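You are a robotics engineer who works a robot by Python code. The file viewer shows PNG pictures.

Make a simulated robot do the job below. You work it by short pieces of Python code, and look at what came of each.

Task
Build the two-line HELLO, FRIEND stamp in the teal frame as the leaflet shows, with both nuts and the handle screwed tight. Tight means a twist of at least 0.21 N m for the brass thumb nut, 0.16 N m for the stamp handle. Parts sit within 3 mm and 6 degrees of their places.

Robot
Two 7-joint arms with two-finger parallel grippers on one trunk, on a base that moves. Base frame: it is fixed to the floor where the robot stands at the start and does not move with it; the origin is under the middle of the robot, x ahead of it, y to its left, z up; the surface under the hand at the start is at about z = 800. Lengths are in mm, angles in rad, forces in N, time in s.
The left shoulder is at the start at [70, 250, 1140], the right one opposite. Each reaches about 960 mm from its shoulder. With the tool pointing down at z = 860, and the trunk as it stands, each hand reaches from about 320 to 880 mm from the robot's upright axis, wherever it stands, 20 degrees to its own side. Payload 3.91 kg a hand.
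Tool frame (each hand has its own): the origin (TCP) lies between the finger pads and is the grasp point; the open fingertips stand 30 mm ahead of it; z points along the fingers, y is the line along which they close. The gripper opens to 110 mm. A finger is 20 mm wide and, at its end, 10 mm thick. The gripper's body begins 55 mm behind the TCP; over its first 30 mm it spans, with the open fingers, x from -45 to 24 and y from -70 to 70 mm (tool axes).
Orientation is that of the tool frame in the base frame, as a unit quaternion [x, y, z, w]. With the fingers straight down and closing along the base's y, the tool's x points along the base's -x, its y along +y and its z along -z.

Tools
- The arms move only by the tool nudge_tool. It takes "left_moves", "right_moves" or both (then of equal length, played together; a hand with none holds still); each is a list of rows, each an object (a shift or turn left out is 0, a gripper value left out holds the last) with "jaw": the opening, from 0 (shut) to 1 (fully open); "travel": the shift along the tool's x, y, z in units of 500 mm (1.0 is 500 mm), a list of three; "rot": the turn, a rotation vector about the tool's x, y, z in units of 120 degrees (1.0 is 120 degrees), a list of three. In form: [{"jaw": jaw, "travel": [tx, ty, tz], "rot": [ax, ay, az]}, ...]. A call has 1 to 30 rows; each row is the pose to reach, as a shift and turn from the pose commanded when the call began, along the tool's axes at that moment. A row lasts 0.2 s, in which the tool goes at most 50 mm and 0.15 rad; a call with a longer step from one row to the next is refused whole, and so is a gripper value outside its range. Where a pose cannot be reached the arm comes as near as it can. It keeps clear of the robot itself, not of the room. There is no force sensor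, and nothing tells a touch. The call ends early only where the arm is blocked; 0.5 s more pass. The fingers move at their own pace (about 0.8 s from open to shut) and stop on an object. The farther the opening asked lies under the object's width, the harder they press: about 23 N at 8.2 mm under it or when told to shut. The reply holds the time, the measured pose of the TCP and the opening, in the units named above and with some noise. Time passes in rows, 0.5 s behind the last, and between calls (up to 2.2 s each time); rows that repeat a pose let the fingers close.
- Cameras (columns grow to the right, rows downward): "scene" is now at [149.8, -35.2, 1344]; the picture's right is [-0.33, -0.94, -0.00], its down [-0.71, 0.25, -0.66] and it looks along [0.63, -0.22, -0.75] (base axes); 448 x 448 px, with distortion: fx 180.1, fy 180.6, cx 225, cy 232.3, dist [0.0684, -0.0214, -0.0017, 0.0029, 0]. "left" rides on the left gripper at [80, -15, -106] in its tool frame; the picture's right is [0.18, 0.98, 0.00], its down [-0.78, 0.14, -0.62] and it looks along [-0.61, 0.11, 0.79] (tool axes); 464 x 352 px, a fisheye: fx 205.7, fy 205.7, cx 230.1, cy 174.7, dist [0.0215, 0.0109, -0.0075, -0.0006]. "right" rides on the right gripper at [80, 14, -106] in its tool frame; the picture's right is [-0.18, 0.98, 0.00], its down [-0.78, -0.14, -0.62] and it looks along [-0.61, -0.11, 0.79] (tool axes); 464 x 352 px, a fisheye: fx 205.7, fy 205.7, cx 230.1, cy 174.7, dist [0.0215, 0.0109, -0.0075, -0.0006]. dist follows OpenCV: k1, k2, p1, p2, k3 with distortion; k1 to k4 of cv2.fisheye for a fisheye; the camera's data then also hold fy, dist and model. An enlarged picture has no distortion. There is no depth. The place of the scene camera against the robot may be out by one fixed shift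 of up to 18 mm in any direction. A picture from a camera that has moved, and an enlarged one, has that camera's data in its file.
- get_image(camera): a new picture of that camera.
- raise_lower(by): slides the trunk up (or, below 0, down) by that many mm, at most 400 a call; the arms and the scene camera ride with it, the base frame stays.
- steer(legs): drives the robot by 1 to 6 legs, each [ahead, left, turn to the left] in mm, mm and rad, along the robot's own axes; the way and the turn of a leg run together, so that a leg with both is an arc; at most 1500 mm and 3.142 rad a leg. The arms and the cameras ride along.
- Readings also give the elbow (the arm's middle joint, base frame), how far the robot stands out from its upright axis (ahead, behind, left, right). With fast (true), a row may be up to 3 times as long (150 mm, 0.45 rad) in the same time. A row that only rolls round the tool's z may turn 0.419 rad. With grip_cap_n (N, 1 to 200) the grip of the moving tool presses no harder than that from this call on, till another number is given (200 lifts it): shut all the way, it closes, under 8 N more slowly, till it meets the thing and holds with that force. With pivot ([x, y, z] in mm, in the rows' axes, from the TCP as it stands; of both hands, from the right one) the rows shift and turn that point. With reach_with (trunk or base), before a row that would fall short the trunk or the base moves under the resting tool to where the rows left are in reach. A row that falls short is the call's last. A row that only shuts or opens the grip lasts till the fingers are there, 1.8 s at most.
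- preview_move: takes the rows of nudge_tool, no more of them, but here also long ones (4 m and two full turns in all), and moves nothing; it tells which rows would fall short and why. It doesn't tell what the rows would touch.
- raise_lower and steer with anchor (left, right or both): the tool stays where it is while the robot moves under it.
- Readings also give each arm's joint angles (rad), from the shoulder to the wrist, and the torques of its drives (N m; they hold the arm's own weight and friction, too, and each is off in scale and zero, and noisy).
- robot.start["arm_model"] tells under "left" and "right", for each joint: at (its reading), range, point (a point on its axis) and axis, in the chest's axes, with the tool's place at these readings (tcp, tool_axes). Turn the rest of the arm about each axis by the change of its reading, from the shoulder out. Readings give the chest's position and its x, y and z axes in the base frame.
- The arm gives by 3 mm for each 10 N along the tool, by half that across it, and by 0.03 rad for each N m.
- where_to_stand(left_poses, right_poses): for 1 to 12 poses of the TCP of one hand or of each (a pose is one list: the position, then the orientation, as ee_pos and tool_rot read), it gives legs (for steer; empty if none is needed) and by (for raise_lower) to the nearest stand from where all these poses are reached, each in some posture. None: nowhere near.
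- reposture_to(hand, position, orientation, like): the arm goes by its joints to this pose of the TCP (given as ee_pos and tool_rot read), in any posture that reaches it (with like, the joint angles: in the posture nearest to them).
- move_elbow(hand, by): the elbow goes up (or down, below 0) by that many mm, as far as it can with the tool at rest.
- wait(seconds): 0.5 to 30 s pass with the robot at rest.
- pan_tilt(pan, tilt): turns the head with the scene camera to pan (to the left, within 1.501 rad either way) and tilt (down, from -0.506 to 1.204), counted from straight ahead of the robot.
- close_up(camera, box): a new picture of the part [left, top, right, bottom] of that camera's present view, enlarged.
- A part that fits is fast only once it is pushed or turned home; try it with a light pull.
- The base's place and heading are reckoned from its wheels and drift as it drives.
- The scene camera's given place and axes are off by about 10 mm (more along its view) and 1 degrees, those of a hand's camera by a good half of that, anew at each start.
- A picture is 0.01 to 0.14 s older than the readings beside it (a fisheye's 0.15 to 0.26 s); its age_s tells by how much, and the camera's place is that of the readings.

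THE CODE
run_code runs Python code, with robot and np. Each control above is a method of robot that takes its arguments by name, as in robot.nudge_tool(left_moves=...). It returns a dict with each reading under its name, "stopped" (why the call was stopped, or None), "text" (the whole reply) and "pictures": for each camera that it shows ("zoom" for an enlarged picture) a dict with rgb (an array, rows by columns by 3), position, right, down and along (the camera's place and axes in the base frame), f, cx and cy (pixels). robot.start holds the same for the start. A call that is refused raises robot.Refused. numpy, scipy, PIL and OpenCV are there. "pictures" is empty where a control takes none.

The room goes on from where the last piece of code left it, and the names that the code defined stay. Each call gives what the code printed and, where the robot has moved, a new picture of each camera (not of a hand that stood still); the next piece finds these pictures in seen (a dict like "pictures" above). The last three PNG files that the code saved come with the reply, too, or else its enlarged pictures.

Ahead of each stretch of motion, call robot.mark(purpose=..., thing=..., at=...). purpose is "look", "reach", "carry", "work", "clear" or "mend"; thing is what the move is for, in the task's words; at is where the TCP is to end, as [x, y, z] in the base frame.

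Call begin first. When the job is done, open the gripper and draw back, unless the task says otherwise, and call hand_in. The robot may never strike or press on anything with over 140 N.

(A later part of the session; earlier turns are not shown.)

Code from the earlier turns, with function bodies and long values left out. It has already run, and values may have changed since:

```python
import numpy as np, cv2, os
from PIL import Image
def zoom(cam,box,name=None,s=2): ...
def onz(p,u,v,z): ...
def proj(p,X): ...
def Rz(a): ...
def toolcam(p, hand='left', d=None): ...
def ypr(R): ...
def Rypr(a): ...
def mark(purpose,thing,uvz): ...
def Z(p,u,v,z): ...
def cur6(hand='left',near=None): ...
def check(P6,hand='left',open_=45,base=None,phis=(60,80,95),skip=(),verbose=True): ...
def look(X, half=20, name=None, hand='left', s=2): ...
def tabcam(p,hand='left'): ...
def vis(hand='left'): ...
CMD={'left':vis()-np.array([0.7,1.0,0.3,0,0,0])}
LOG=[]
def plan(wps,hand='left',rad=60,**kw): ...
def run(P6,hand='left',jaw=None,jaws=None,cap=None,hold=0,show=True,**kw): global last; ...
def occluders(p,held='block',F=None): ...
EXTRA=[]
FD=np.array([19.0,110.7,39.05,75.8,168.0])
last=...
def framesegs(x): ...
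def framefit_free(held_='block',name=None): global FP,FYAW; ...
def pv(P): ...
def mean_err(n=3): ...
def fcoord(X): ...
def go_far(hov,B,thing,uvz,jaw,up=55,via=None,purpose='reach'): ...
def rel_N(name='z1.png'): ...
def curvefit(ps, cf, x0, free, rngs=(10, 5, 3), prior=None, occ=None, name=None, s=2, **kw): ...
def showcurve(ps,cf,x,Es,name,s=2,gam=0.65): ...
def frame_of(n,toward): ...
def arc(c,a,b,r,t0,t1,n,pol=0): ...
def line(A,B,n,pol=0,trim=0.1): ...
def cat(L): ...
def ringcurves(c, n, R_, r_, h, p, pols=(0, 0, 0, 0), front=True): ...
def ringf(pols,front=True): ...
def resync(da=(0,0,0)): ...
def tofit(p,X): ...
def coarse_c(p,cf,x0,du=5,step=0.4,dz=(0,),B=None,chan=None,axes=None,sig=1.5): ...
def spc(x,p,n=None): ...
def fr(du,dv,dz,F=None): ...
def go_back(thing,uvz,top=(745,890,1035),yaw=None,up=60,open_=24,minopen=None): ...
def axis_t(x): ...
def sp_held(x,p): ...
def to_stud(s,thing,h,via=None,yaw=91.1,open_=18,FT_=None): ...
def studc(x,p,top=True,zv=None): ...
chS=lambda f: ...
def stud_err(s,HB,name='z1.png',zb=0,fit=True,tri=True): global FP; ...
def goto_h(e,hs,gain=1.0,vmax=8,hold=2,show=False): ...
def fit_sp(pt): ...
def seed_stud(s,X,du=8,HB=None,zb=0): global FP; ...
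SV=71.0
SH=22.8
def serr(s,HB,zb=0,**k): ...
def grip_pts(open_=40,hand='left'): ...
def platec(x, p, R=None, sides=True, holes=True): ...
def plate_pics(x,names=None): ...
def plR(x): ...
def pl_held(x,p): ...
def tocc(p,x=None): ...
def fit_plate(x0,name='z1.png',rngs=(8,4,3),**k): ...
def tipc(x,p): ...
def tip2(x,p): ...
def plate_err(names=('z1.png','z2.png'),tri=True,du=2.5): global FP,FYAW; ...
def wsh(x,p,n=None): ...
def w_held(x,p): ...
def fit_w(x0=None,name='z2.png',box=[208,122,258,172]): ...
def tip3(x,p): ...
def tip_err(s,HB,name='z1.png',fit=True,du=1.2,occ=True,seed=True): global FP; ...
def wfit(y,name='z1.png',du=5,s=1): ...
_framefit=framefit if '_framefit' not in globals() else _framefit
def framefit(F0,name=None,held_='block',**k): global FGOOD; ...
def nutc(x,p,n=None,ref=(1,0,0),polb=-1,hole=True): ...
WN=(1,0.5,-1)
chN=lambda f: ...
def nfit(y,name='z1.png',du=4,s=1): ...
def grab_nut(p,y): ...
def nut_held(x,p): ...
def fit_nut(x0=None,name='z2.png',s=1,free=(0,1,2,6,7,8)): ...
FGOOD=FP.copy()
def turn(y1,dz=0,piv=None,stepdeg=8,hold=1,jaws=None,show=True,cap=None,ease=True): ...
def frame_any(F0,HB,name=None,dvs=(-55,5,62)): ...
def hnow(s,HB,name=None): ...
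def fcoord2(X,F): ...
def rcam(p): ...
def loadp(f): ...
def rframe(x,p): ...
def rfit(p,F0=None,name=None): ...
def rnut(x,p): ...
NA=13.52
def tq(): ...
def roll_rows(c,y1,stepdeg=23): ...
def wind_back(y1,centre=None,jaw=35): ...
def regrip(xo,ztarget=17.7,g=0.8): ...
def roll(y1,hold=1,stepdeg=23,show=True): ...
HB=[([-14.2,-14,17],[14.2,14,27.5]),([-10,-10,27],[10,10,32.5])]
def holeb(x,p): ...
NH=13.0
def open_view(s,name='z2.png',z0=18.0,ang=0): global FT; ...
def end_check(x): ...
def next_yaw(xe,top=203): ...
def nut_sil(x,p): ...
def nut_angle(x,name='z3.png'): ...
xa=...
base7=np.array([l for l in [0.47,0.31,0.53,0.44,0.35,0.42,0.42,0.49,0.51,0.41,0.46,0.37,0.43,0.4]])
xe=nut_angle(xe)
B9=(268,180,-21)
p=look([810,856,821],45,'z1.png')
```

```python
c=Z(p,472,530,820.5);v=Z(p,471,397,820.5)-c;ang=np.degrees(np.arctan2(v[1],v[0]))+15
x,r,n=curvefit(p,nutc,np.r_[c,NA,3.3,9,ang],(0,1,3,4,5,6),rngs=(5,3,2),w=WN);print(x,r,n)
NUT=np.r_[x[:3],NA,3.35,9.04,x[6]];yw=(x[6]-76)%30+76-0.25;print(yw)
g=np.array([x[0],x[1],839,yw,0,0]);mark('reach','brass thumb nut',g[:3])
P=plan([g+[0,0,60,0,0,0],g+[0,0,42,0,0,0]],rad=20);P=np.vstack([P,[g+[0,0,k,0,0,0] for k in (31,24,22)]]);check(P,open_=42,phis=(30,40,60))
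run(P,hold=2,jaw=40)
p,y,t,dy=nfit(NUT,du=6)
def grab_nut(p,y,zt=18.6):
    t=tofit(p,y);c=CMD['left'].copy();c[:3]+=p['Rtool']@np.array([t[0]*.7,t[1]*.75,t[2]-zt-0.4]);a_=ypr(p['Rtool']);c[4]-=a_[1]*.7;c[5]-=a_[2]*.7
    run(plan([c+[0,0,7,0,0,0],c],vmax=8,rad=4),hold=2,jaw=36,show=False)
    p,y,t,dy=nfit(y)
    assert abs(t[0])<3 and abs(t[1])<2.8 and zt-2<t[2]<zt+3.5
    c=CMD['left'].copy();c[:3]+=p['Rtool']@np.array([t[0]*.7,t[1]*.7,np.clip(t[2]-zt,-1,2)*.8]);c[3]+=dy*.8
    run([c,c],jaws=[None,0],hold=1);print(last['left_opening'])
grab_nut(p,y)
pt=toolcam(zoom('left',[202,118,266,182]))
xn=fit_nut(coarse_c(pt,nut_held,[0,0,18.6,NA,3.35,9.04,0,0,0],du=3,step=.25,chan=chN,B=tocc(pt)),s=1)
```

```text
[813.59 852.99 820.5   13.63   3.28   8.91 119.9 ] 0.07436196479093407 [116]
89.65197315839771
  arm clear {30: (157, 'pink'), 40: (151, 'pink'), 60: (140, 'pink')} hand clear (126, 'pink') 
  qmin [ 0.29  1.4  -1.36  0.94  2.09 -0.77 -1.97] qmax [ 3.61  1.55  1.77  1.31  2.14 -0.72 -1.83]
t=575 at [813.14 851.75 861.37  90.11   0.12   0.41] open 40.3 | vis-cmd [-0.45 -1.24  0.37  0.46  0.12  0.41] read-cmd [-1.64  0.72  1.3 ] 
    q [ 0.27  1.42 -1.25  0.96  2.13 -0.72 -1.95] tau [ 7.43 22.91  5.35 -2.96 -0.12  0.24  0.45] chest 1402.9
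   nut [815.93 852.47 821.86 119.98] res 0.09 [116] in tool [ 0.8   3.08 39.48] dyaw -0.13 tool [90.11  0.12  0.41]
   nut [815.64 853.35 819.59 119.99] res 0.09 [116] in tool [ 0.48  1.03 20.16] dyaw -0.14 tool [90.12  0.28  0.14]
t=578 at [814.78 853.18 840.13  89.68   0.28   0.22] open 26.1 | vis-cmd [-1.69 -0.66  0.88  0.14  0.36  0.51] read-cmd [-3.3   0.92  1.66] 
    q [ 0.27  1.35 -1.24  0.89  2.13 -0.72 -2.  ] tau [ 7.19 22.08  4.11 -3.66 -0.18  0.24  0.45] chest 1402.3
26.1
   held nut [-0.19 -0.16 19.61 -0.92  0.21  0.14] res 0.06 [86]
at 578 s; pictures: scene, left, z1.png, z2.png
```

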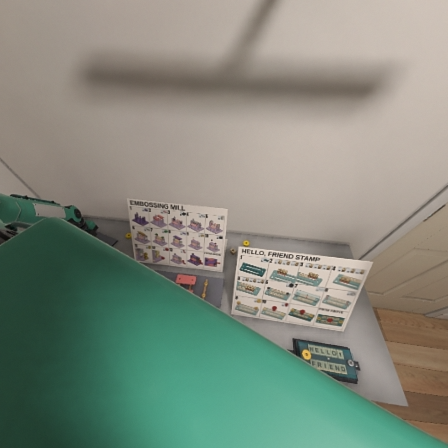

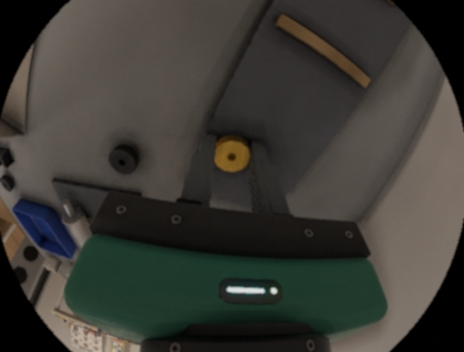

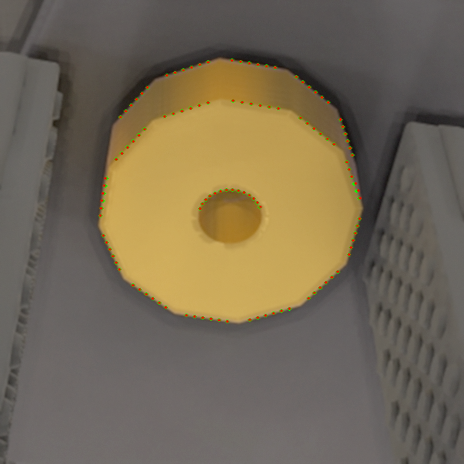

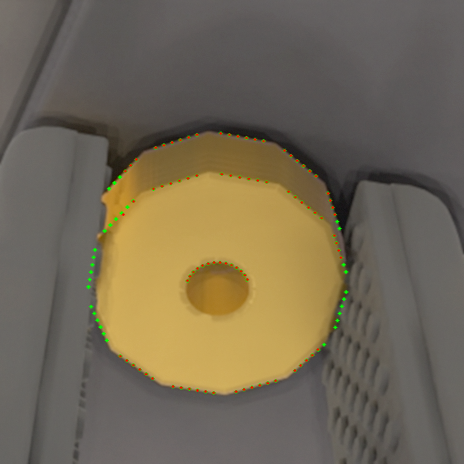

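```python
FT=xn[:3]+[0,0,NH];HB=[([-14.4,-14.2,19],[14,14.2,29.2]),([-9,-9,29],[9,9,33])]
go_back('brass thumb nut',fr(0,-71,50),top=(795,848,1012),yaw=90,minopen=24,open_=28);resync()
to_stud(-1,'brass thumb nut',SH+33,via=[[535,300,1025,90],[505,30,1008,90.8]],yaw=90.8,open_=28)
print(last['left_opening']);xn2=nut_angle(xn,'z2.png')
p=look(fr(0,-71,20),26,'z1.png')
```

```text
arm clear {40: (151, 'pink'), 60: (141, 'pink'), 80: (133, 'pink')} hand clear (132, 'wall') 
  qmin [-0.82  1.29 -0.52  0.91  1.75 -0.99 -1.9 ] qmax [ 4.96  1.39  1.09  1.34  1.78 -0.87 -1.72]
  drive clear (98, 'pink')
t=580 at [ 794.09  847.16 1010.95   90.06    0.      0.64] open 26.1 | vis-cmd [-0.91 -0.84 -1.05  0.06  0.    0.64] read-cmd [-0.01  0.11  0.1 ] 
    q [ 0.26  1.78 -1.22  1.35  2.15 -0.75 -1.85] tau [ 5.07 23.49  6.3  -3.98  0.    0.16  0.34] chest 1402.5
((np.float64(174.80348425503155), 'wall'), (np.float64(134.26823285976727), 'pink')) 37.0
base [  60.97   50.67  -20.1  1402.1 ] hand [ 588.69  724.3  1011.48   90.49    0.05   -0.01] None
CMD [ 587.79  723.44 1010.42   90.49    0.05   -0.01] vis [ 587.79  723.44 1010.42   90.55    0.06    0.63]
  arm clear {60: (192, 'hello'), 80: (192, 'hello'), 95: (192, 'hello')} hand clear (75, 'purple') 
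  qmin [-1.19 -0.07 -2.    1.22  1.11 -1.24 -1.66] qmax [ 1.39  1.45  0.82  2.24  1.47 -1.1   0.35]
t=589 at [ 505.46 -237.25  917.22   90.55    0.05    0.57] open 25.8 | vis-cmd [-1.45  0.51  1.28 -0.25  0.05  0.57] read-cmd [-0.61  1.12  1.95] 
    q [ 0.75 -0.03 -1.24  1.28  0.7  -1.59 -0.06] tau [21.81 -8.47  7.34  5.87  0.03  0.07  0.45] chest 1402.1
25.8
   yaw 90.8 nut [-0.67 -0.11 20.36 -1.29] res 0.15 open 25.8 tau [0.03, 0.07, 0.45] vis-cmd [-1.45  0.51  1.28 -0.25]
at 589 s; pictures: scene, right, left, z2.png, z1.png
```

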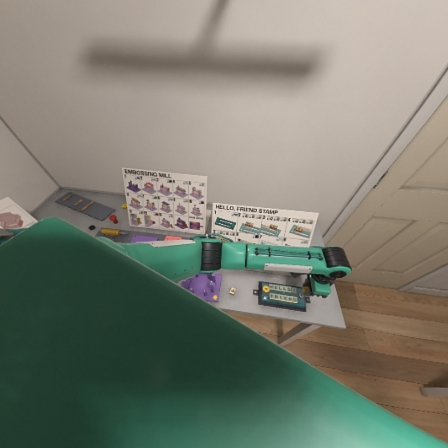

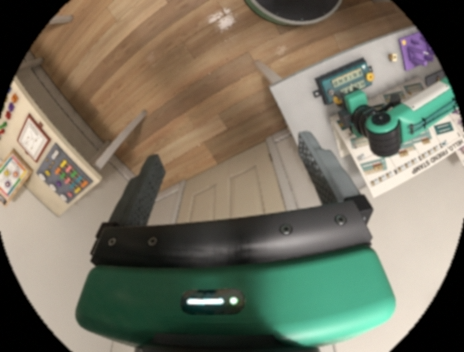

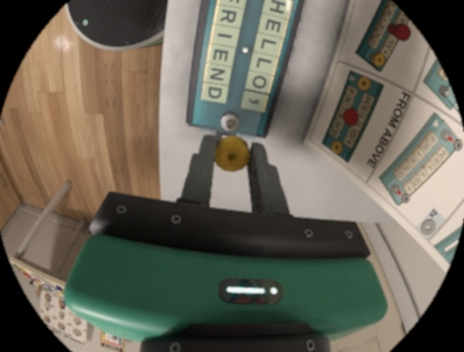

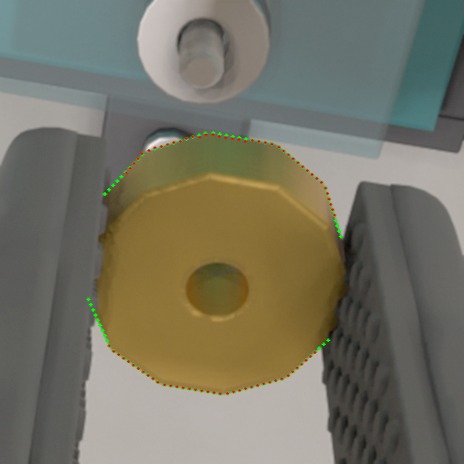

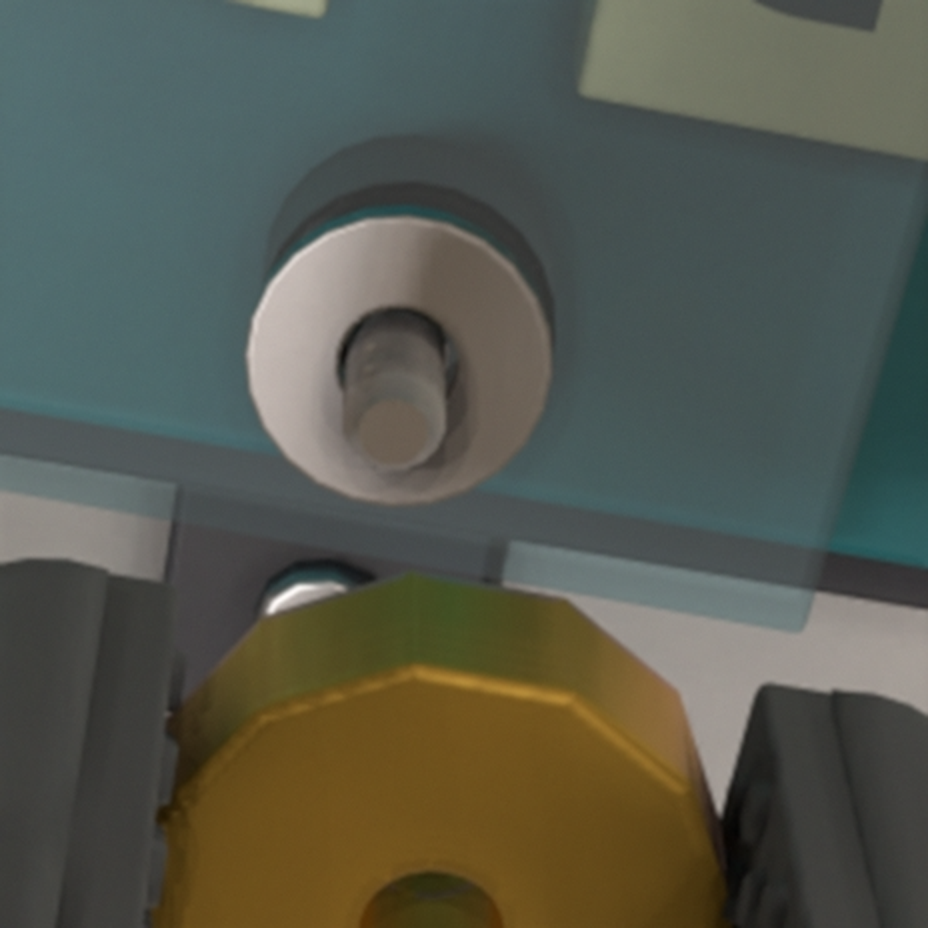

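```python
X=Z(p,392,433,827.3+SH);FYAW=1.0;FP=np.r_[X-Rz(np.radians(FYAW))@np.array([0,-SV,SH]),FYAW]
p_=framefit_free(HB,'z3.png')
e,e0=tip_err(-1,HB);off=e-e0;print(off)
def endc(x,p,F): return cat([line(fr(-29,x[0]+x[2],7.2,F),fr(-10,x[0]+x[2],7.2,F),16,-1),line(fr(10,x[1]+x[2],7.2,F),fr(29,x[1]+x[2],7.2,F),16,-1)])
def end_fit(x0,free,name='z2.png'):
    p=look(fr(0,-55,7),36);F=FP.copy();F[:3]+=0
    x,r,n=curvefit(p,lambda x,p:endc(x,p,F),x0,free,rngs=(10,5,3),w=(1,1,0),name=name,s=1,occ=lambda p,x:occluders(p,HB));return x,r,n
ENDS,r,n=end_fit([-54.3,-55,0],(0,1));print(ENDS,r,n)
```

```text
frame [ 501.67 -163.54  826.35    0.49] res 0.11 [47, 52]
   frame [ 501.67 -163.54  826.36    0.49] res 0.10 [47, 52] | foot-tip by frame [ 2.66 -2.96 35.46] by tip [ 2.67 -2.61 35.46] res 0.62 [50] tool [90.55  0.05  0.57]
[0.01 0.35 0.  ]
[-53.85 -55.53   0.  ] 0.05578919034728552 [32]
at 589 s; pictures: z3.png, z1.png, z2.png
```

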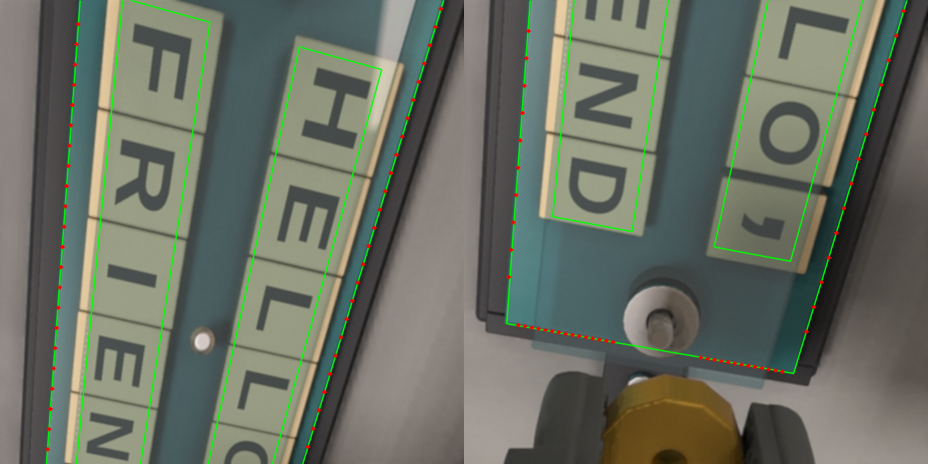

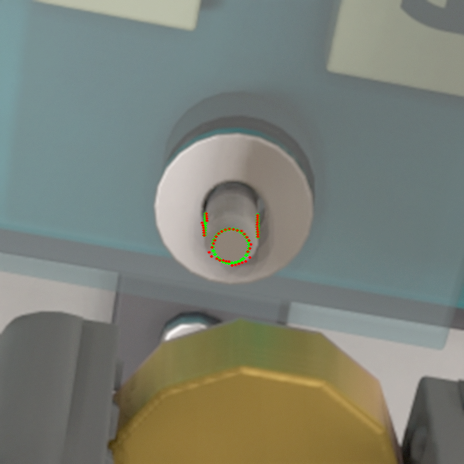

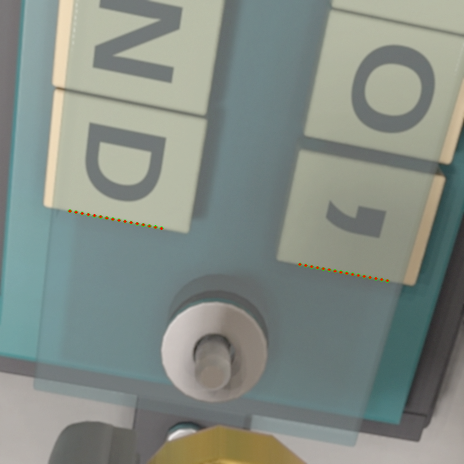

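```python
CMD['left'][5]+=0.45
def nerr(name='z2.png'):
    global FP
    FP,r,p_,n_=framefit(FP,None,HB);x,r2,n=end_fit([ENDS[0],ENDS[1],0],(2,),name)
    FP[:3]+=Rz(np.radians(FP[3]))[:,1]*x[2]
    e=fcoord(p_['ttool']+p_['Rtool']@FT)-[0,-SV,SH]+off;print('   frame',FP,'res %.2f'%r,n_,'shift %.2f res %.2f'%(x[2],r2),'foot-tip',e,'tool',ypr(p_['Rtool']),'vis-cmd',p_['ttool']-CMD['left'][:3]);return e
off=np.array([0,0.3,0]);FT=np.array([-0.35,-0.14,32.85])
e=nerr();c=CMD['left'].copy();R0=Rypr(c[3:]);c[4:]=0;c[:3]+=(R0-Rypr(c[3:]))@FT;d=Rz(np.radians(FP[3]))@np.r_[e[:2]+[0,0.7],0]*0.88
run(plan([c-np.r_[d[:2],e[2]-h,0,0,0] for h in (12,2.4)],vmax=10,rad=1.5),hold=2,show=False)
e=nerr()
```

```text
frame [ 501.67 -163.54  826.35    0.49] res 0.10 [47, 52] shift -0.00 res 0.05 foot-tip [ 2.69 -2.82 35.22] tool [90.55  0.05  0.57] vis-cmd [-1.45  0.51  1.28]
   frame [ 502.17 -165.01  825.34    0.63] res 0.24 [49, 28] shift -0.07 res 0.18 foot-tip [0.17 2.51 1.02] tool [90.62 -0.26  0.12] vis-cmd [-0.96  2.33 -1.11]
at 590 s; pictures: scene, left, z2.png
```

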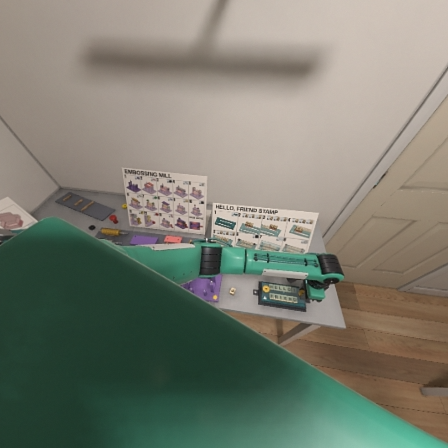

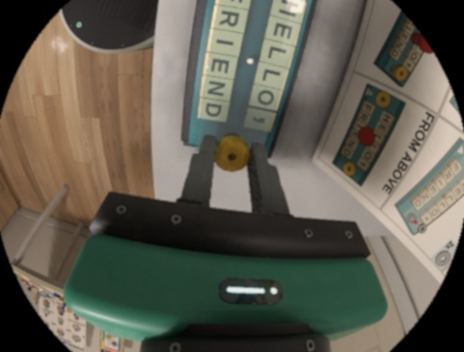

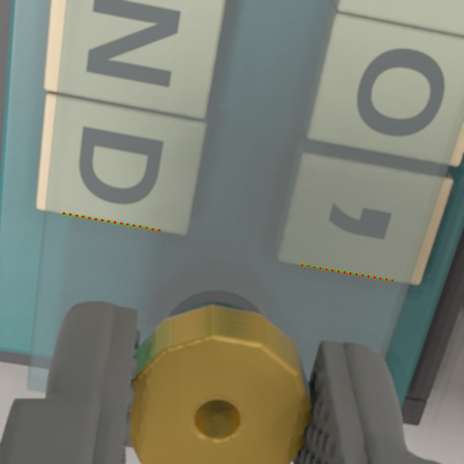

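```python
goto_h(e,[1.2],gain=0.8,vmax=2)
e=nerr()
if np.hypot(*e[:2])<0.9:
    goto_h(e,[-2.6],gain=0.6,vmax=2.2);e=nerr('z3.png')
```

```text
frame [ 503.69 -165.93  825.43    0.67] res 0.23 [46, 28] shift -0.11 res 0.18 foot-tip [0.47 0.56 0.7 ] tool [90.66 -0.21  0.13] vis-cmd [ 1.04  1.5  -1.53]
   frame [ 502.84 -166.03  826.05    0.82] res 0.22 [46, 27] shift 0.11 res 0.14 foot-tip [-0.3  -0.05 -3.37] tool [90.65 -0.18  0.08] vis-cmd [-0.13  1.14 -1.68]
at 593 s; pictures: scene, left, z2.png, z3.png
```

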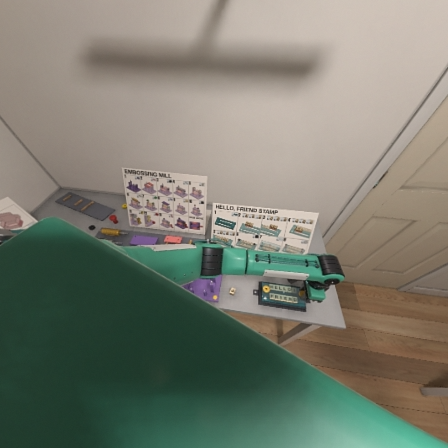

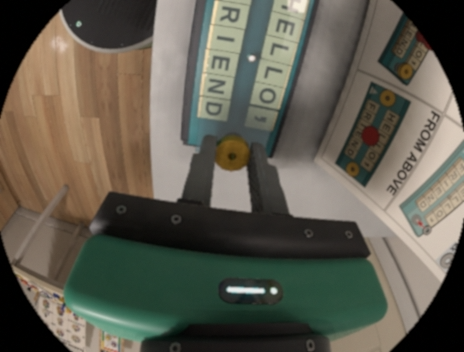

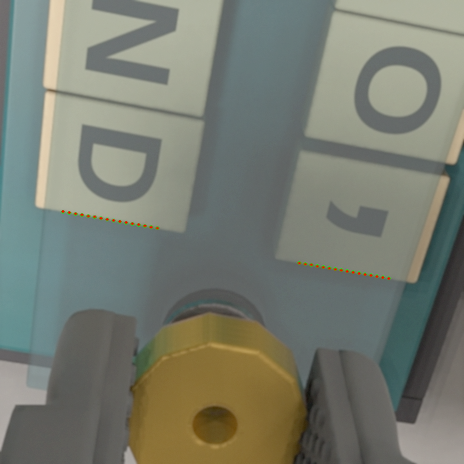

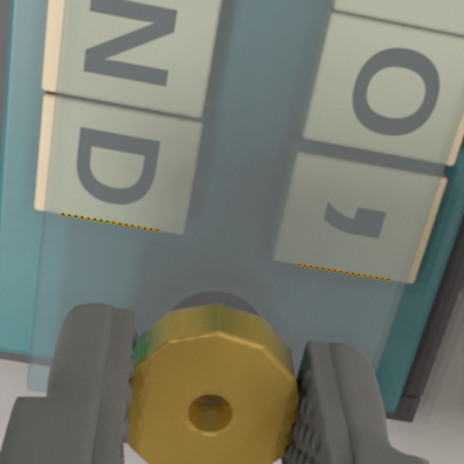

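```python
import inspect
print(CMD['left'],vis(),e,FT,xn,FP)
```

```text
[ 503.87 -238.27  880.01   90.8     0.      0.  ] [ 503.74 -237.13  878.33   90.65   -0.18    0.08] [-0.3  -0.05 -3.37] [-0.35 -0.14 32.85] [-0.19 -0.16 19.61 13.52  3.35  9.04 -0.92  0.21  0.14] [ 502.84 -166.03  826.05    0.82]
at 593 s; pictures: none, as the robot has not moved
```

```python
mark('work','brass thumb nut',CMD['left'][:3]-[0,0,2.5])
c=CMD['left'].copy()
run(np.array([c-[0,0,1.3,0,0,0],c-[0,0,2.5,0,0,0]]),hold=2)
e=nerr()
roll(-65,hold=2)
xe=nut_angle(xn);print(tq())
```

```text
t=594 at [ 504.   -237.17  878.3    90.64   -0.19    0.16] open 25.4 | vis-cmd [ 0.13  1.1   0.78 -0.16 -0.19  0.16] read-cmd [-0.68  1.91  1.89] 
    q [ 0.72 -0.05 -1.26  1.19  0.67 -1.52 -0.08] tau [21.79 -8.2   6.76  5.38 -0.69  0.61  0.33] chest 1403.0
   frame [ 502.93 -166.03  826.11    0.9 ] res 0.25 [45, 27] shift 0.13 res 0.14 foot-tip [-0.28 -0.09 -3.47] tool [90.64 -0.19  0.16] vis-cmd [0.13 1.1  0.78]
t=596 at [ 502.42 -238.1   877.58  -65.04    0.16    0.21] open 25.5 | vis-cmd [-1.45  0.17  0.06 -0.04  0.16  0.21] read-cmd [-0.32  0.43  2.49] 
    q [ 1.01 -0.02 -1.7   1.2   1.06 -1.28 -2.59] tau [21.29 -6.16  7.47  3.35  0.22 -0.12  0.37] chest 1400.8
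   yaw -65.0 nut [-0.09 -0.12 20.29 -9.1 ] res 0.15 open 25.5 tau [0.22, -0.12, 0.37] vis-cmd [-1.45  0.17  0.06 -0.04]
0.37
at 596 s; pictures: scene, left, z2.png, z3.png
```

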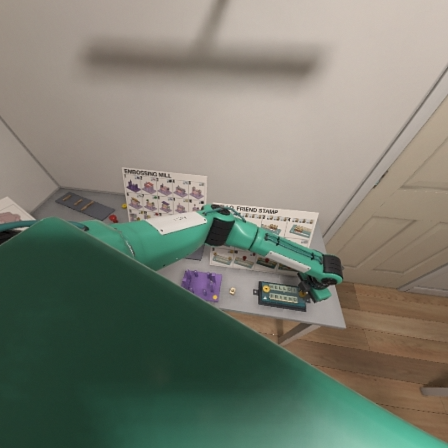

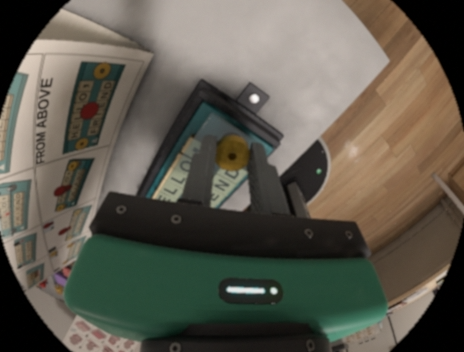

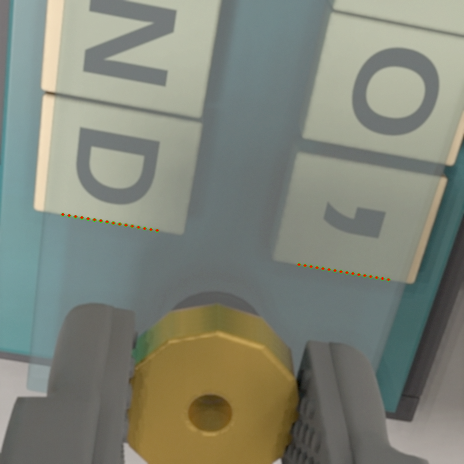

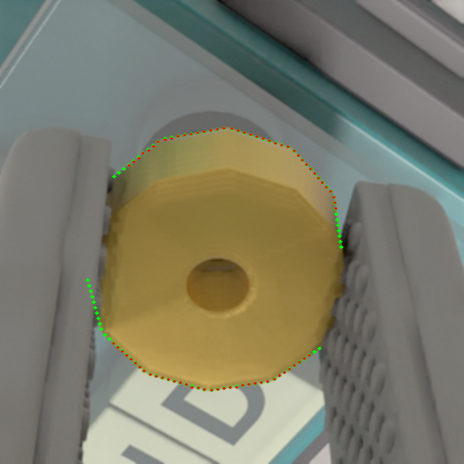

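```python
mark('work','brass thumb nut',CMD['left'][:3])
y0=next_yaw(xe);print(y0)
wind_back(y0)
xo,hh=open_view(-1);print(vis(),CMD['left'])
```

```text
195.89534142421934
   open: nut in tool [ 0.98  0.72 18.98  0.24] res 0.27/0.20 foot-tip [ 0.6   0.45 -4.21] depth on axis -2.96
[ 504.77 -237.37  877.27  196.16   -0.16    0.03] [ 503.87 -238.27  877.51  195.9     0.      0.  ]
at 599 s; pictures: scene, left, z2.png
```

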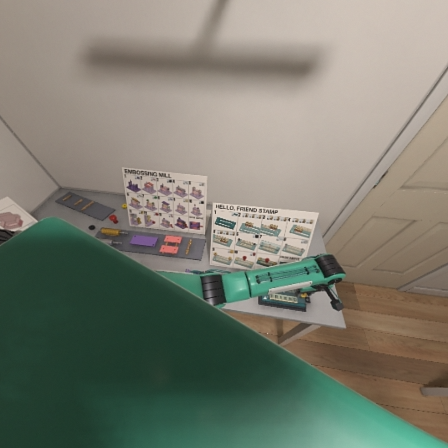

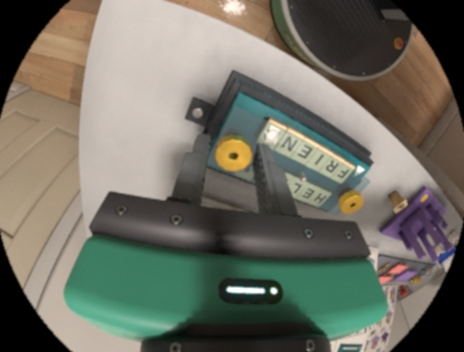

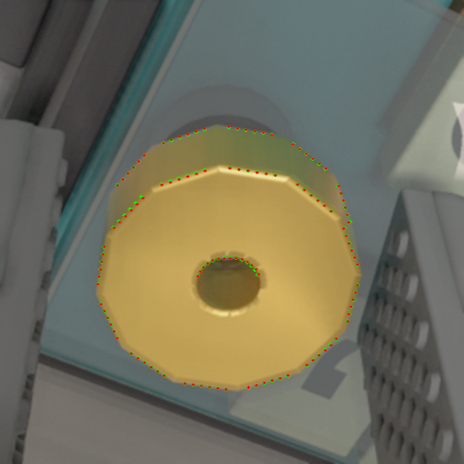

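```python
mark('work','brass thumb nut',CMD['left'][:3])
xn=regrip(xo);print(xn,last['left_opening'],CMD['left'])
roll(y0-262,hold=1)
xe=nut_angle(xn);print(tq())
y0=next_yaw(xe);print(y0)
wind_back(y0)
xo,hh=open_view(-1);print(vis(),CMD['left'])
```

```text
held nut [ 0.8  -0.13 17.68 -0.32  0.22  0.11] res 0.32 [87]
[ 0.8  -0.13 17.68 13.52  3.35  9.04 -0.32  0.22  0.11] 26.2 [ 502.94 -237.84  876.62  195.9     0.      0.  ]
t=603 at [ 502.4  -236.36  874.38  -66.1    -0.02   -0.01] open 25.6 | vis-cmd [-0.54  1.48 -2.24  0.01 -0.02 -0.01] read-cmd [-0.57  1.73 -0.12] 
    q [ 1.01 -0.02 -1.71  1.2   1.07 -1.27 -2.61] tau [23.01 -7.19  8.72  4.91  0.31 -0.11  0.55] chest 1402.3
   yaw -66.1 nut [-0.04 -0.12 17.66 -6.26] res 0.20 open 25.6 tau [0.31, -0.11, 0.55] vis-cmd [-0.54  1.48 -2.24  0.01]
0.55
197.63861362082432
Traceback (most recent call last):
  File "code241", line 7, in <module>
    xo,hh=open_view(-1);print(vis(),CMD['left'])
          ~~~~~~~~~^^^^
  File "code226", line 10, in open_view
    FT=x[:3]+[0,0,NH];F,r2,p_,n_=frame_any(FP,None)
                                 ~~~~~~~~~^^^^^^^^^
  File "code213", line 6, in frame_any
    F,r,p_,n_=framefit(F0,name,HB,boxes=boxes,skip=());return F,r,p_,n_
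              ~~~~~~~~^^^^^^^^^^^^^^^^^^^^^^^^^^^^^^^^
  File "code201", line 9, in framefit
    raise RuntimeError('frame fit failed')
RuntimeError: frame fit failed
at 607 s; pictures: scene, z1.png, z3.png, z2.png
```

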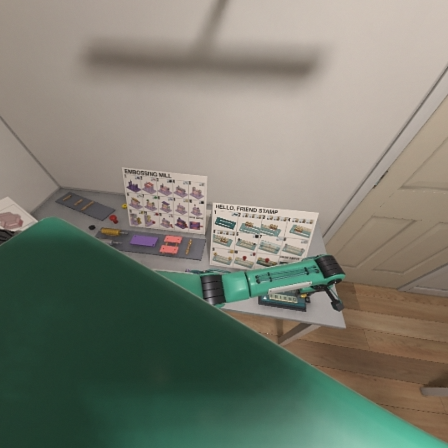

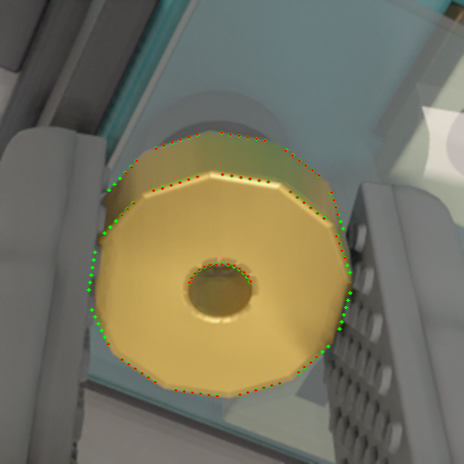

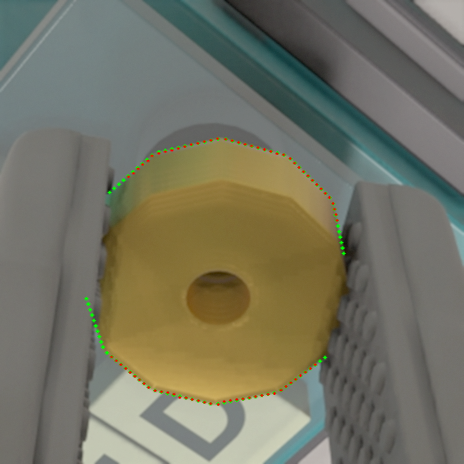

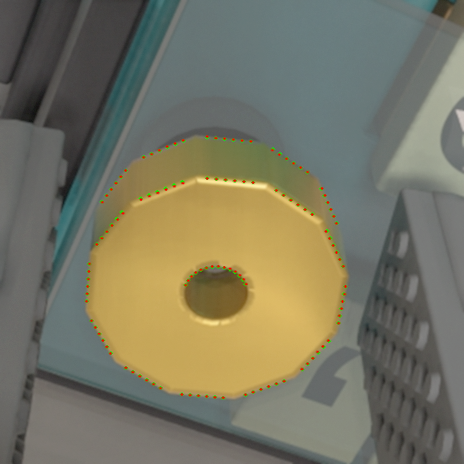

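```python
print(FP,FGOOD,HB)
for k in range(3):
    try:
        xo,hh=open_view(-1)
    except Exception as ex: print(ex)
print(vis(),CMD['left'])
```

```text
[ 502.93 -166.03  826.11    0.9 ] [ 502.13 -166.45  826.7     0.66] [([-14.4, -14.2, 19], [14, 14.2, 29.2]), ([-9, -9, 29], [9, 9, 33])]
frame fit failed
frame fit failed
frame fit failed
[ 501.09 -236.98  874.5   197.78   -0.29   -0.38] [ 502.94 -237.84  876.62  197.64    0.      0.  ]
at 607 s; pictures: z2.png
```

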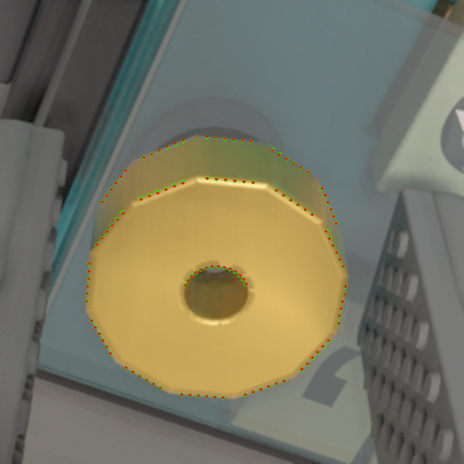

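```python
def framefit(F0,name=None,held_='block',**k):
    global FGOOD
    outs=[]
    for d in [(0,0),(1.5,0),(-1.5,0),(0,1.5),(0,-1.5),(1.5,1.5),(-1.5,-1.5),(1.5,-1.5),(-1.5,1.5),(3,0),(-3,0)]:
        F=np.array(F0,float);F[:2]+=d;o=_framefit(F,name,held_,**k);outs.append((o[0],o[1]))
        if abs(o[0][2]-826.6)<3.2 and o[1]<0.26 and np.abs(o[0][:2]-F0[:2]).max()<5: FGOOD=o[0].copy();return o
    print(outs)
    raise RuntimeError('frame fit failed')
xo,hh=open_view(-1);print(FGOOD)
```

```text
[(array([ 503.83, -165.26,  826.53,    1.26]), 0.7666512802541784), (array([ 504.29, -164.72,  825.04,    1.32]), 0.8228854209707263), (array([ 502.6 , -165.89,  827.67,    0.53]), 0.397897023873341), (array([ 503.09, -166.35,  829.92,    1.35]), 0.8573926994129034), (array([ 504.25, -167.7 ,  826.4 ,    1.46]), 0.9642315682795106), (array([ 502.9 , -166.33,  830.72,    1.42]), 0.9271709825658674), (array([ 503.15, -168.04,  826.12,    0.61]), 0.8313044788441921), (array([ 504.23, -167.87,  826.59,    1.28]), 0.7875808616800034), (array([ 501.89, -166.93,  830.59,    0.55]), 0.5129896345031635), (array([ 505.6 , -166.35,  829.42,    0.6 ]), 0.7277100042660045), (array([ 498.54, -166.47,  827.01,    0.77]), 0.6163308635521076)]
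Traceback (most recent call last):
  File "code243", line 9, in <module>
    xo,hh=open_view(-1);print(FGOOD)
          ~~~~~~~~~^^^^
  File "code226", line 10, in open_view
    FT=x[:3]+[0,0,NH];F,r2,p_,n_=frame_any(FP,None)
                                 ~~~~~~~~~^^^^^^^^^
  File "code213", line 6, in frame_any
    F,r,p_,n_=framefit(F0,name,HB,boxes=boxes,skip=());return F,r,p_,n_
              ~~~~~~~~^^^^^^^^^^^^^^^^^^^^^^^^^^^^^^^^
  File "code243", line 8, in framefit
    raise RuntimeError('frame fit failed')
RuntimeError: frame fit failed
at 607 s; pictures: z2.png
```

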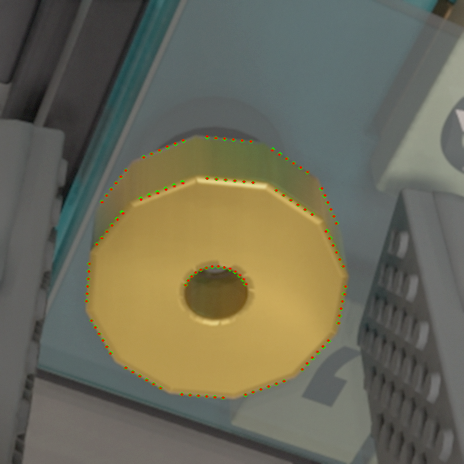

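```python
def frame_boxes(F0,dvs=(-55,5,62)):
    full=tabcam(robot.get_image(camera='left')['pictures']['left']);boxes=[]
    for d in dvs:
        uv=proj(full,np.array([fr(s*44,d+k,0,F0) for s in (-1,1) for k in (-30,30)]));lo=np.maximum(uv.min(0),0);hi=np.minimum(uv.max(0),[464,215])
        if (hi-lo).min()>25: boxes.append([int(lo[0]),int(lo[1]),int(hi[0]),int(hi[1])])
    return boxes
bx=frame_boxes(FP);print(bx)
for d in [(-2,0,0),(-2,0,-2),(-3,0,-2),(-4,0,-2),(-2,1,-2),(-2,-1,-2),(-3,0,2)]:
    F=FP.copy();F[:3]+=d;o=_framefit(F,'z1.png',None,boxes=bx,skip=());print(d,o[0],o[1],o[3])
```

```text
[[196, 90, 300, 193], [249, 124, 344, 209], [291, 151, 373, 215]]
(-2, 0, 0) [ 501.59 -165.62  826.75    0.68] 0.2543632831367535 [39, 24, 23]
(-2, 0, -2) [ 501.91 -165.8   825.54    0.63] 0.6895469894898909 [40, 26, 33]
(-3, 0, -2) [ 498.75 -166.08  825.91    0.74] 0.6888642353744103 [56, 14, 59]
(-4, 0, -2) [ 497.45 -166.94  828.71    0.77] 0.45256384761998625 [59, 18, 58]
(-2, 1, -2) [ 501.78 -167.09  831.07    0.57] 0.5360900825751173 [40, 28, 55]
(-2, -1, -2) [ 502.08 -167.92  827.82    2.29] 0.8402725064144336 [68, 53, 33]
(-3, 0, 2) [ 498.97 -165.86  825.48    0.84] 0.7572697765761234 [58, 13, 59]
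at 607 s; pictures: z1.png
```

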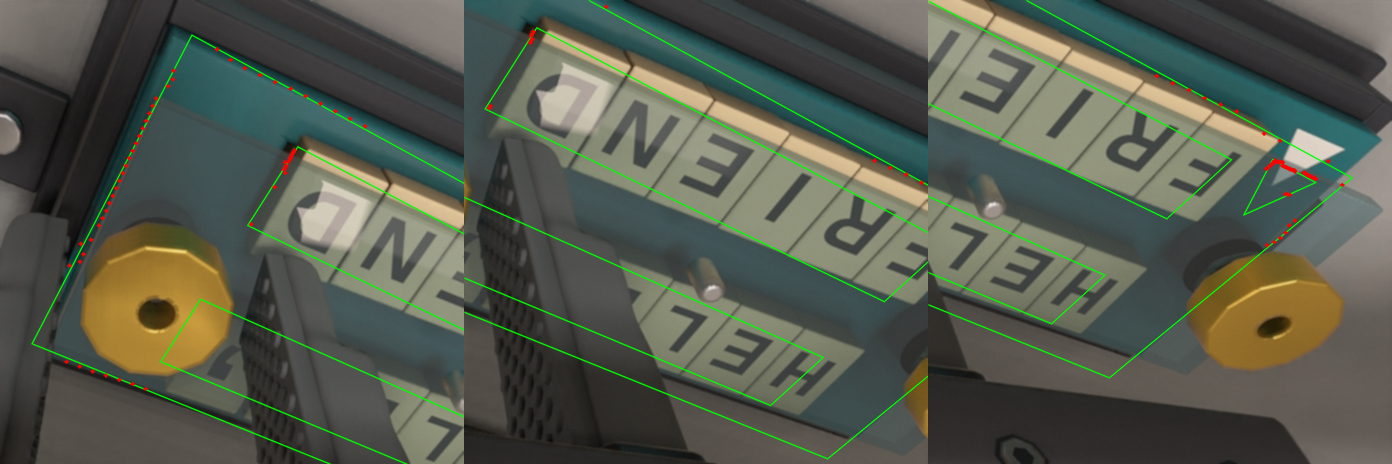

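```python
res=[]
for du in (-3,-1,1):
  for dv in (-3,0,3):
    for zp in (824.5,827.5):
      F=FP.copy();F[:2]+=[du,dv];o=_framefit(F,None,None,boxes=bx,skip=(),zp=zp);res.append((o[1],o[0],o[3],du,dv,zp))
res.sort(key=lambda r:r[0])
for r in res[:6]:print(r)
o=_framefit(res[0][1],'z1.png',None,boxes=bx,skip=(),zp=res[0][1][2]);print(o[0],o[1],o[3],FYAW)
```

```text
(0.39212930643859245, array([ 502.06, -166.63,  829.81,    0.57]), [42, 24, 53], -1, 0, 827.5)
(0.6889241232175172, array([ 505.15, -166.63,  822.96,    1.15]), [69, 51, 54], 1, -3, 824.5)
(0.698170935933446, array([ 499.13, -165.73,  825.36,    0.96]), [54, 14, 58], -3, 3, 824.5)
(0.7023770161540064, array([ 500.53, -166.21,  820.95,    1.19]), [80, 46, 69], -3, -3, 824.5)
(0.7359175687636197, array([ 498.19, -166.17,  828.3 ,    0.76]), [53, 13, 59], -3, 0, 827.5)
(0.752195313170191, array([ 503.59, -165.62,  827.54,    1.25]), [50, 28, 46], 1, 0, 827.5)
[ 501.77 -167.09  831.1     0.58] 0.47392349899393027 [36, 24, 56] 0.4938014527498954
at 607 s; pictures: z1.png
```

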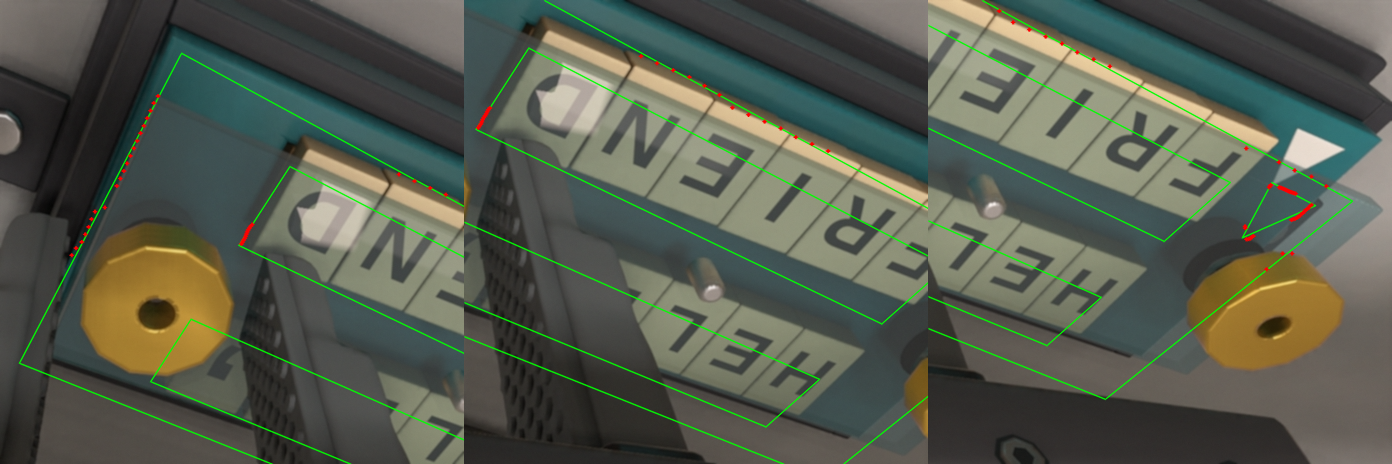

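```python
ps=[tabcam(zoom('left',b)) for b in bx]
print(FD)
print(np.array(framesegs(np.r_[FP,FD])).round(1))
print('corner',onz(ps[0],172,25,827))
for uv in [(1297-928,128),(1343-928,149),(1278-928,182),(1381-928,139)]:print(onz(ps[2],*uv,827))
pr=zoom('right',[322,70,372,120]);ps_=zoom('scene',[240,270,330,330])
Image.fromarray(np.hstack([pr['rgb'][:440],ps_['rgb'][:440]]) if pr['rgb'].shape[0]>=440 and ps_['rgb'].shape[0]>=440 else pr['rgb']).save('z1.png')
Image.fromarray(np.hstack([p['rgb'] for p in ps])).save('z2.png')
print(last['text'])
```

```text
[ 19.   110.7   39.05  75.8  168.  ]
[[[ 531.1 -110.2  826.1]
  [ 532.8 -220.9  826.1]]

 [[ 532.8 -220.9  826.1]
  [ 513.8 -221.2  826.1]]

 [[ 513.8 -221.2  826.1]
  [ 512.1 -110.5  826.1]]

 [[ 512.1 -110.5  826.1]
  [ 531.1 -110.2  826.1]]

 [[ 492.  -110.8  826.1]
  [ 493.8 -221.5  826.1]]

 [[ 493.8 -221.5  826.1]
  [ 474.8 -221.8  826.1]]

 [[ 474.8 -221.8  826.1]
  [ 473.  -111.1  826.1]]

 [[ 473.  -111.1  826.1]
  [ 492.  -110.8  826.1]]

 [[ 539.5  -81.4  826.1]
  [ 542.1 -249.4  826.1]]

 [[ 542.1 -249.4  826.1]
  [ 466.4 -250.6  826.1]]

 [[ 466.4 -250.6  826.1]
  [ 463.7  -82.6  826.1]]

 [[ 463.7  -82.6  826.1]
  [ 539.5  -81.4  826.1]]

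 [[ 468.5  -88.9  826.1]
  [ 482.7  -95.7  826.1]]

 [[ 482.7  -95.7  826.1]
  [ 468.7 -103.   826.1]]

 [[ 468.7 -103.   826.1]
  [ 468.5  -88.9  826.1]]]
corner [ 462.21 -254.55  827.  ]
[ 456.36 -106.59  827.  ]
[455.35 -92.9  827.  ]
[468.21 -97.99 827.  ]
[449.72 -87.85 827.  ]
clock: 606.7
left_ee_pos: [256.3, -492.3, 877.3]
left_tool_rot: [0.168, 0.986, 0.004, -0.002]
left_opening: 35.4
left_joint angles: [0.501, -0.168, -0.892, 1.189, 0.29, -1.637, 1.55]
left_joint torques: [19.54, -11.38, 3.0, 7.81, 0.02, 0.24, 0.4]
left_elbow: [368.7, -136.8, 1064.8]
right_ee_pos: [-45.8, -562.7, 1311.7]
right_tool_rot: [0.48, 0.877, 0.001, -0.001]
right_opening: 110.2
right_joint angles: [0.831, 1.342, -0.424, 2.21, -1.443, 1.998, -2.337]
right_joint torques: [11.08, 11.35, 7.83, -1.58, 0.01, 0.02, 0.04]
right_elbow: [-370.2, -476.2, 1350.5]
left joints allow a turn about the tool's z of: [5.061, -0.175]
trunk travel left (down, up): [-837.0, 103.0]
robot x, y, heading: [79.4, 3.5, -1.0]
stands out: [565.0, 290.0, 315.0, 723.0]
chest position: [81.0, -4.5, 1401.6]
chest axes: [[0.5391, -0.8422, -0.0027], [0.8423, 0.5391, 0.0023], [-0.0005, -0.0035, 1.0]]
head pan, tilt: [0.501, 0.901]
at 607 s; pictures: z1.png, z2.png
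```

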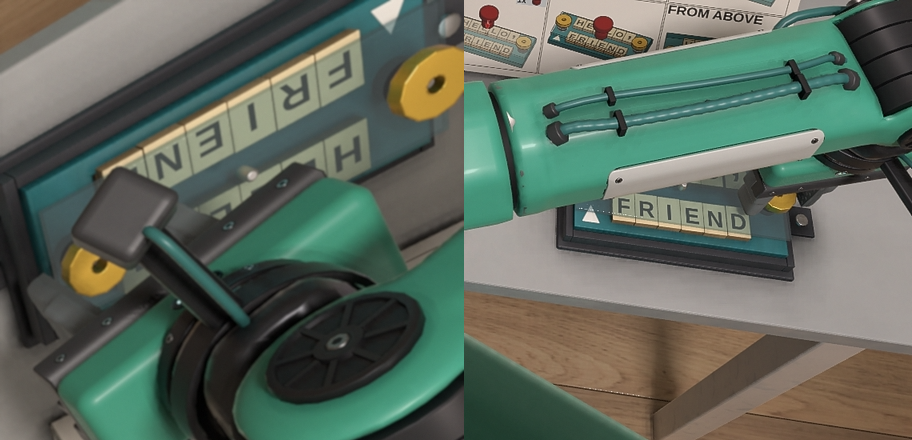

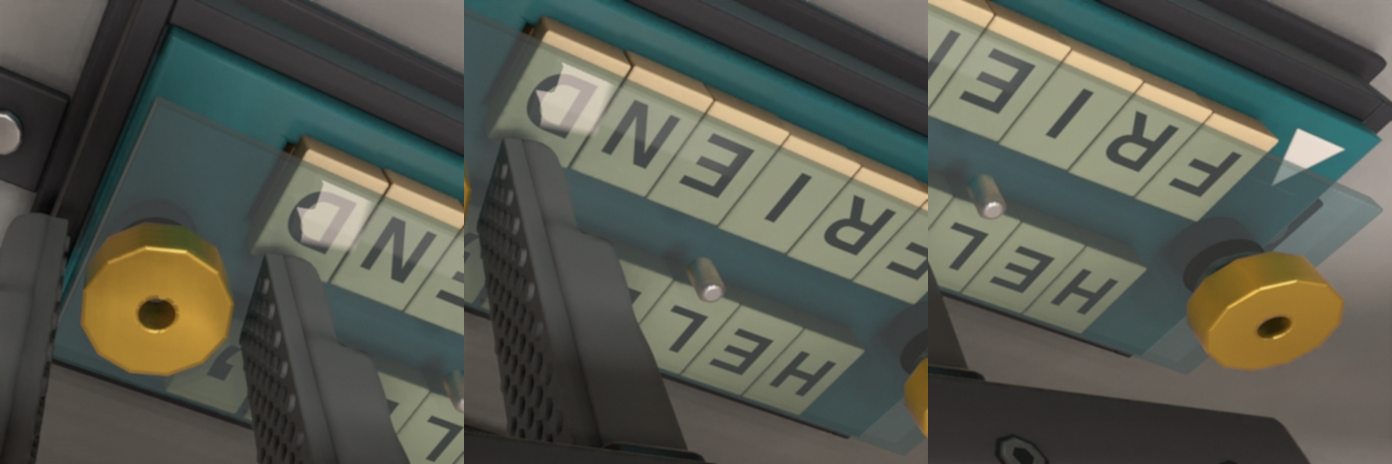

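```python
full=robot.get_image(camera='left')['pictures']['left']
Image.fromarray(full['rgb']).resize((1392,1056),Image.BICUBIC).save('z1.png')
print(vis(),cur6('left'),CMD['left'])
for l in LOG[-8:]:print(l[0],l[1],l[3],l[4],l[5])
print(full.keys(),full.get('age_s'))
```

```text
[ 501.09 -236.98  874.5   197.78   -0.29   -0.38] [ 501.79 -237.17  877.3   197.86   -0.3    -0.41] [ 502.94 -237.84  876.62  197.64    0.      0.  ]
591.4 [ 504.15 -237.93  883.31   90.8     0.      0.  ] [ 505.19 -236.43  881.78   90.66   -0.21    0.13] [ 0.72 -0.04 -1.26  1.21  0.67 -1.53 -0.07] 1402.1
592.7 [ 503.87 -238.27  880.01   90.8     0.      0.  ] [ 503.74 -237.13  878.33   90.65   -0.18    0.08] [ 0.72 -0.05 -1.26  1.2   0.67 -1.52 -0.08] 1402.1
593.6 [ 503.87 -238.27  877.51   90.8     0.      0.  ] [ 504.   -237.17  878.3    90.64   -0.19    0.16] [ 0.72 -0.05 -1.26  1.19  0.67 -1.52 -0.08] 1403.0
595.7 [ 503.87 -238.27  877.51  -65.      0.      0.  ] [ 502.42 -238.1   877.58  -65.04    0.16    0.21] [ 1.01 -0.02 -1.7   1.2   1.06 -1.28 -2.59] 1400.8
599.4 [ 503.87 -238.27  877.51  195.9     0.      0.  ] [ 504.77 -237.37  877.27  196.16   -0.16    0.03] [ 0.5  -0.17 -0.88  1.19  0.28 -1.64  1.52] 1401.2
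600.1 [ 502.94 -237.84  876.62  195.9     0.      0.  ] [ 503.35 -235.77  876.24  196.23   -0.12   -0.07] [ 0.5  -0.17 -0.88  1.19  0.28 -1.64  1.51] 1401.4
603.1 [ 502.94 -237.84  876.62  -66.1     0.      0.  ] [ 502.4  -236.36  874.38  -66.1    -0.02   -0.01] [ 1.01 -0.02 -1.71  1.2   1.07 -1.27 -2.61] 1402.3
606.7 [ 502.94 -237.84  876.62  197.64    0.      0.  ] [ 501.09 -236.98  874.5   197.78   -0.29   -0.38] [ 0.5  -0.17 -0.89  1.19  0.29 -1.64  1.55] 1401.6
dict_keys(['position', 'right', 'down', 'along', 'f', 'cx', 'cy', 'fy', 'dist', 'model', 'age_s', 'rgb']) 0.237
at 607 s; pictures: z1.png
```

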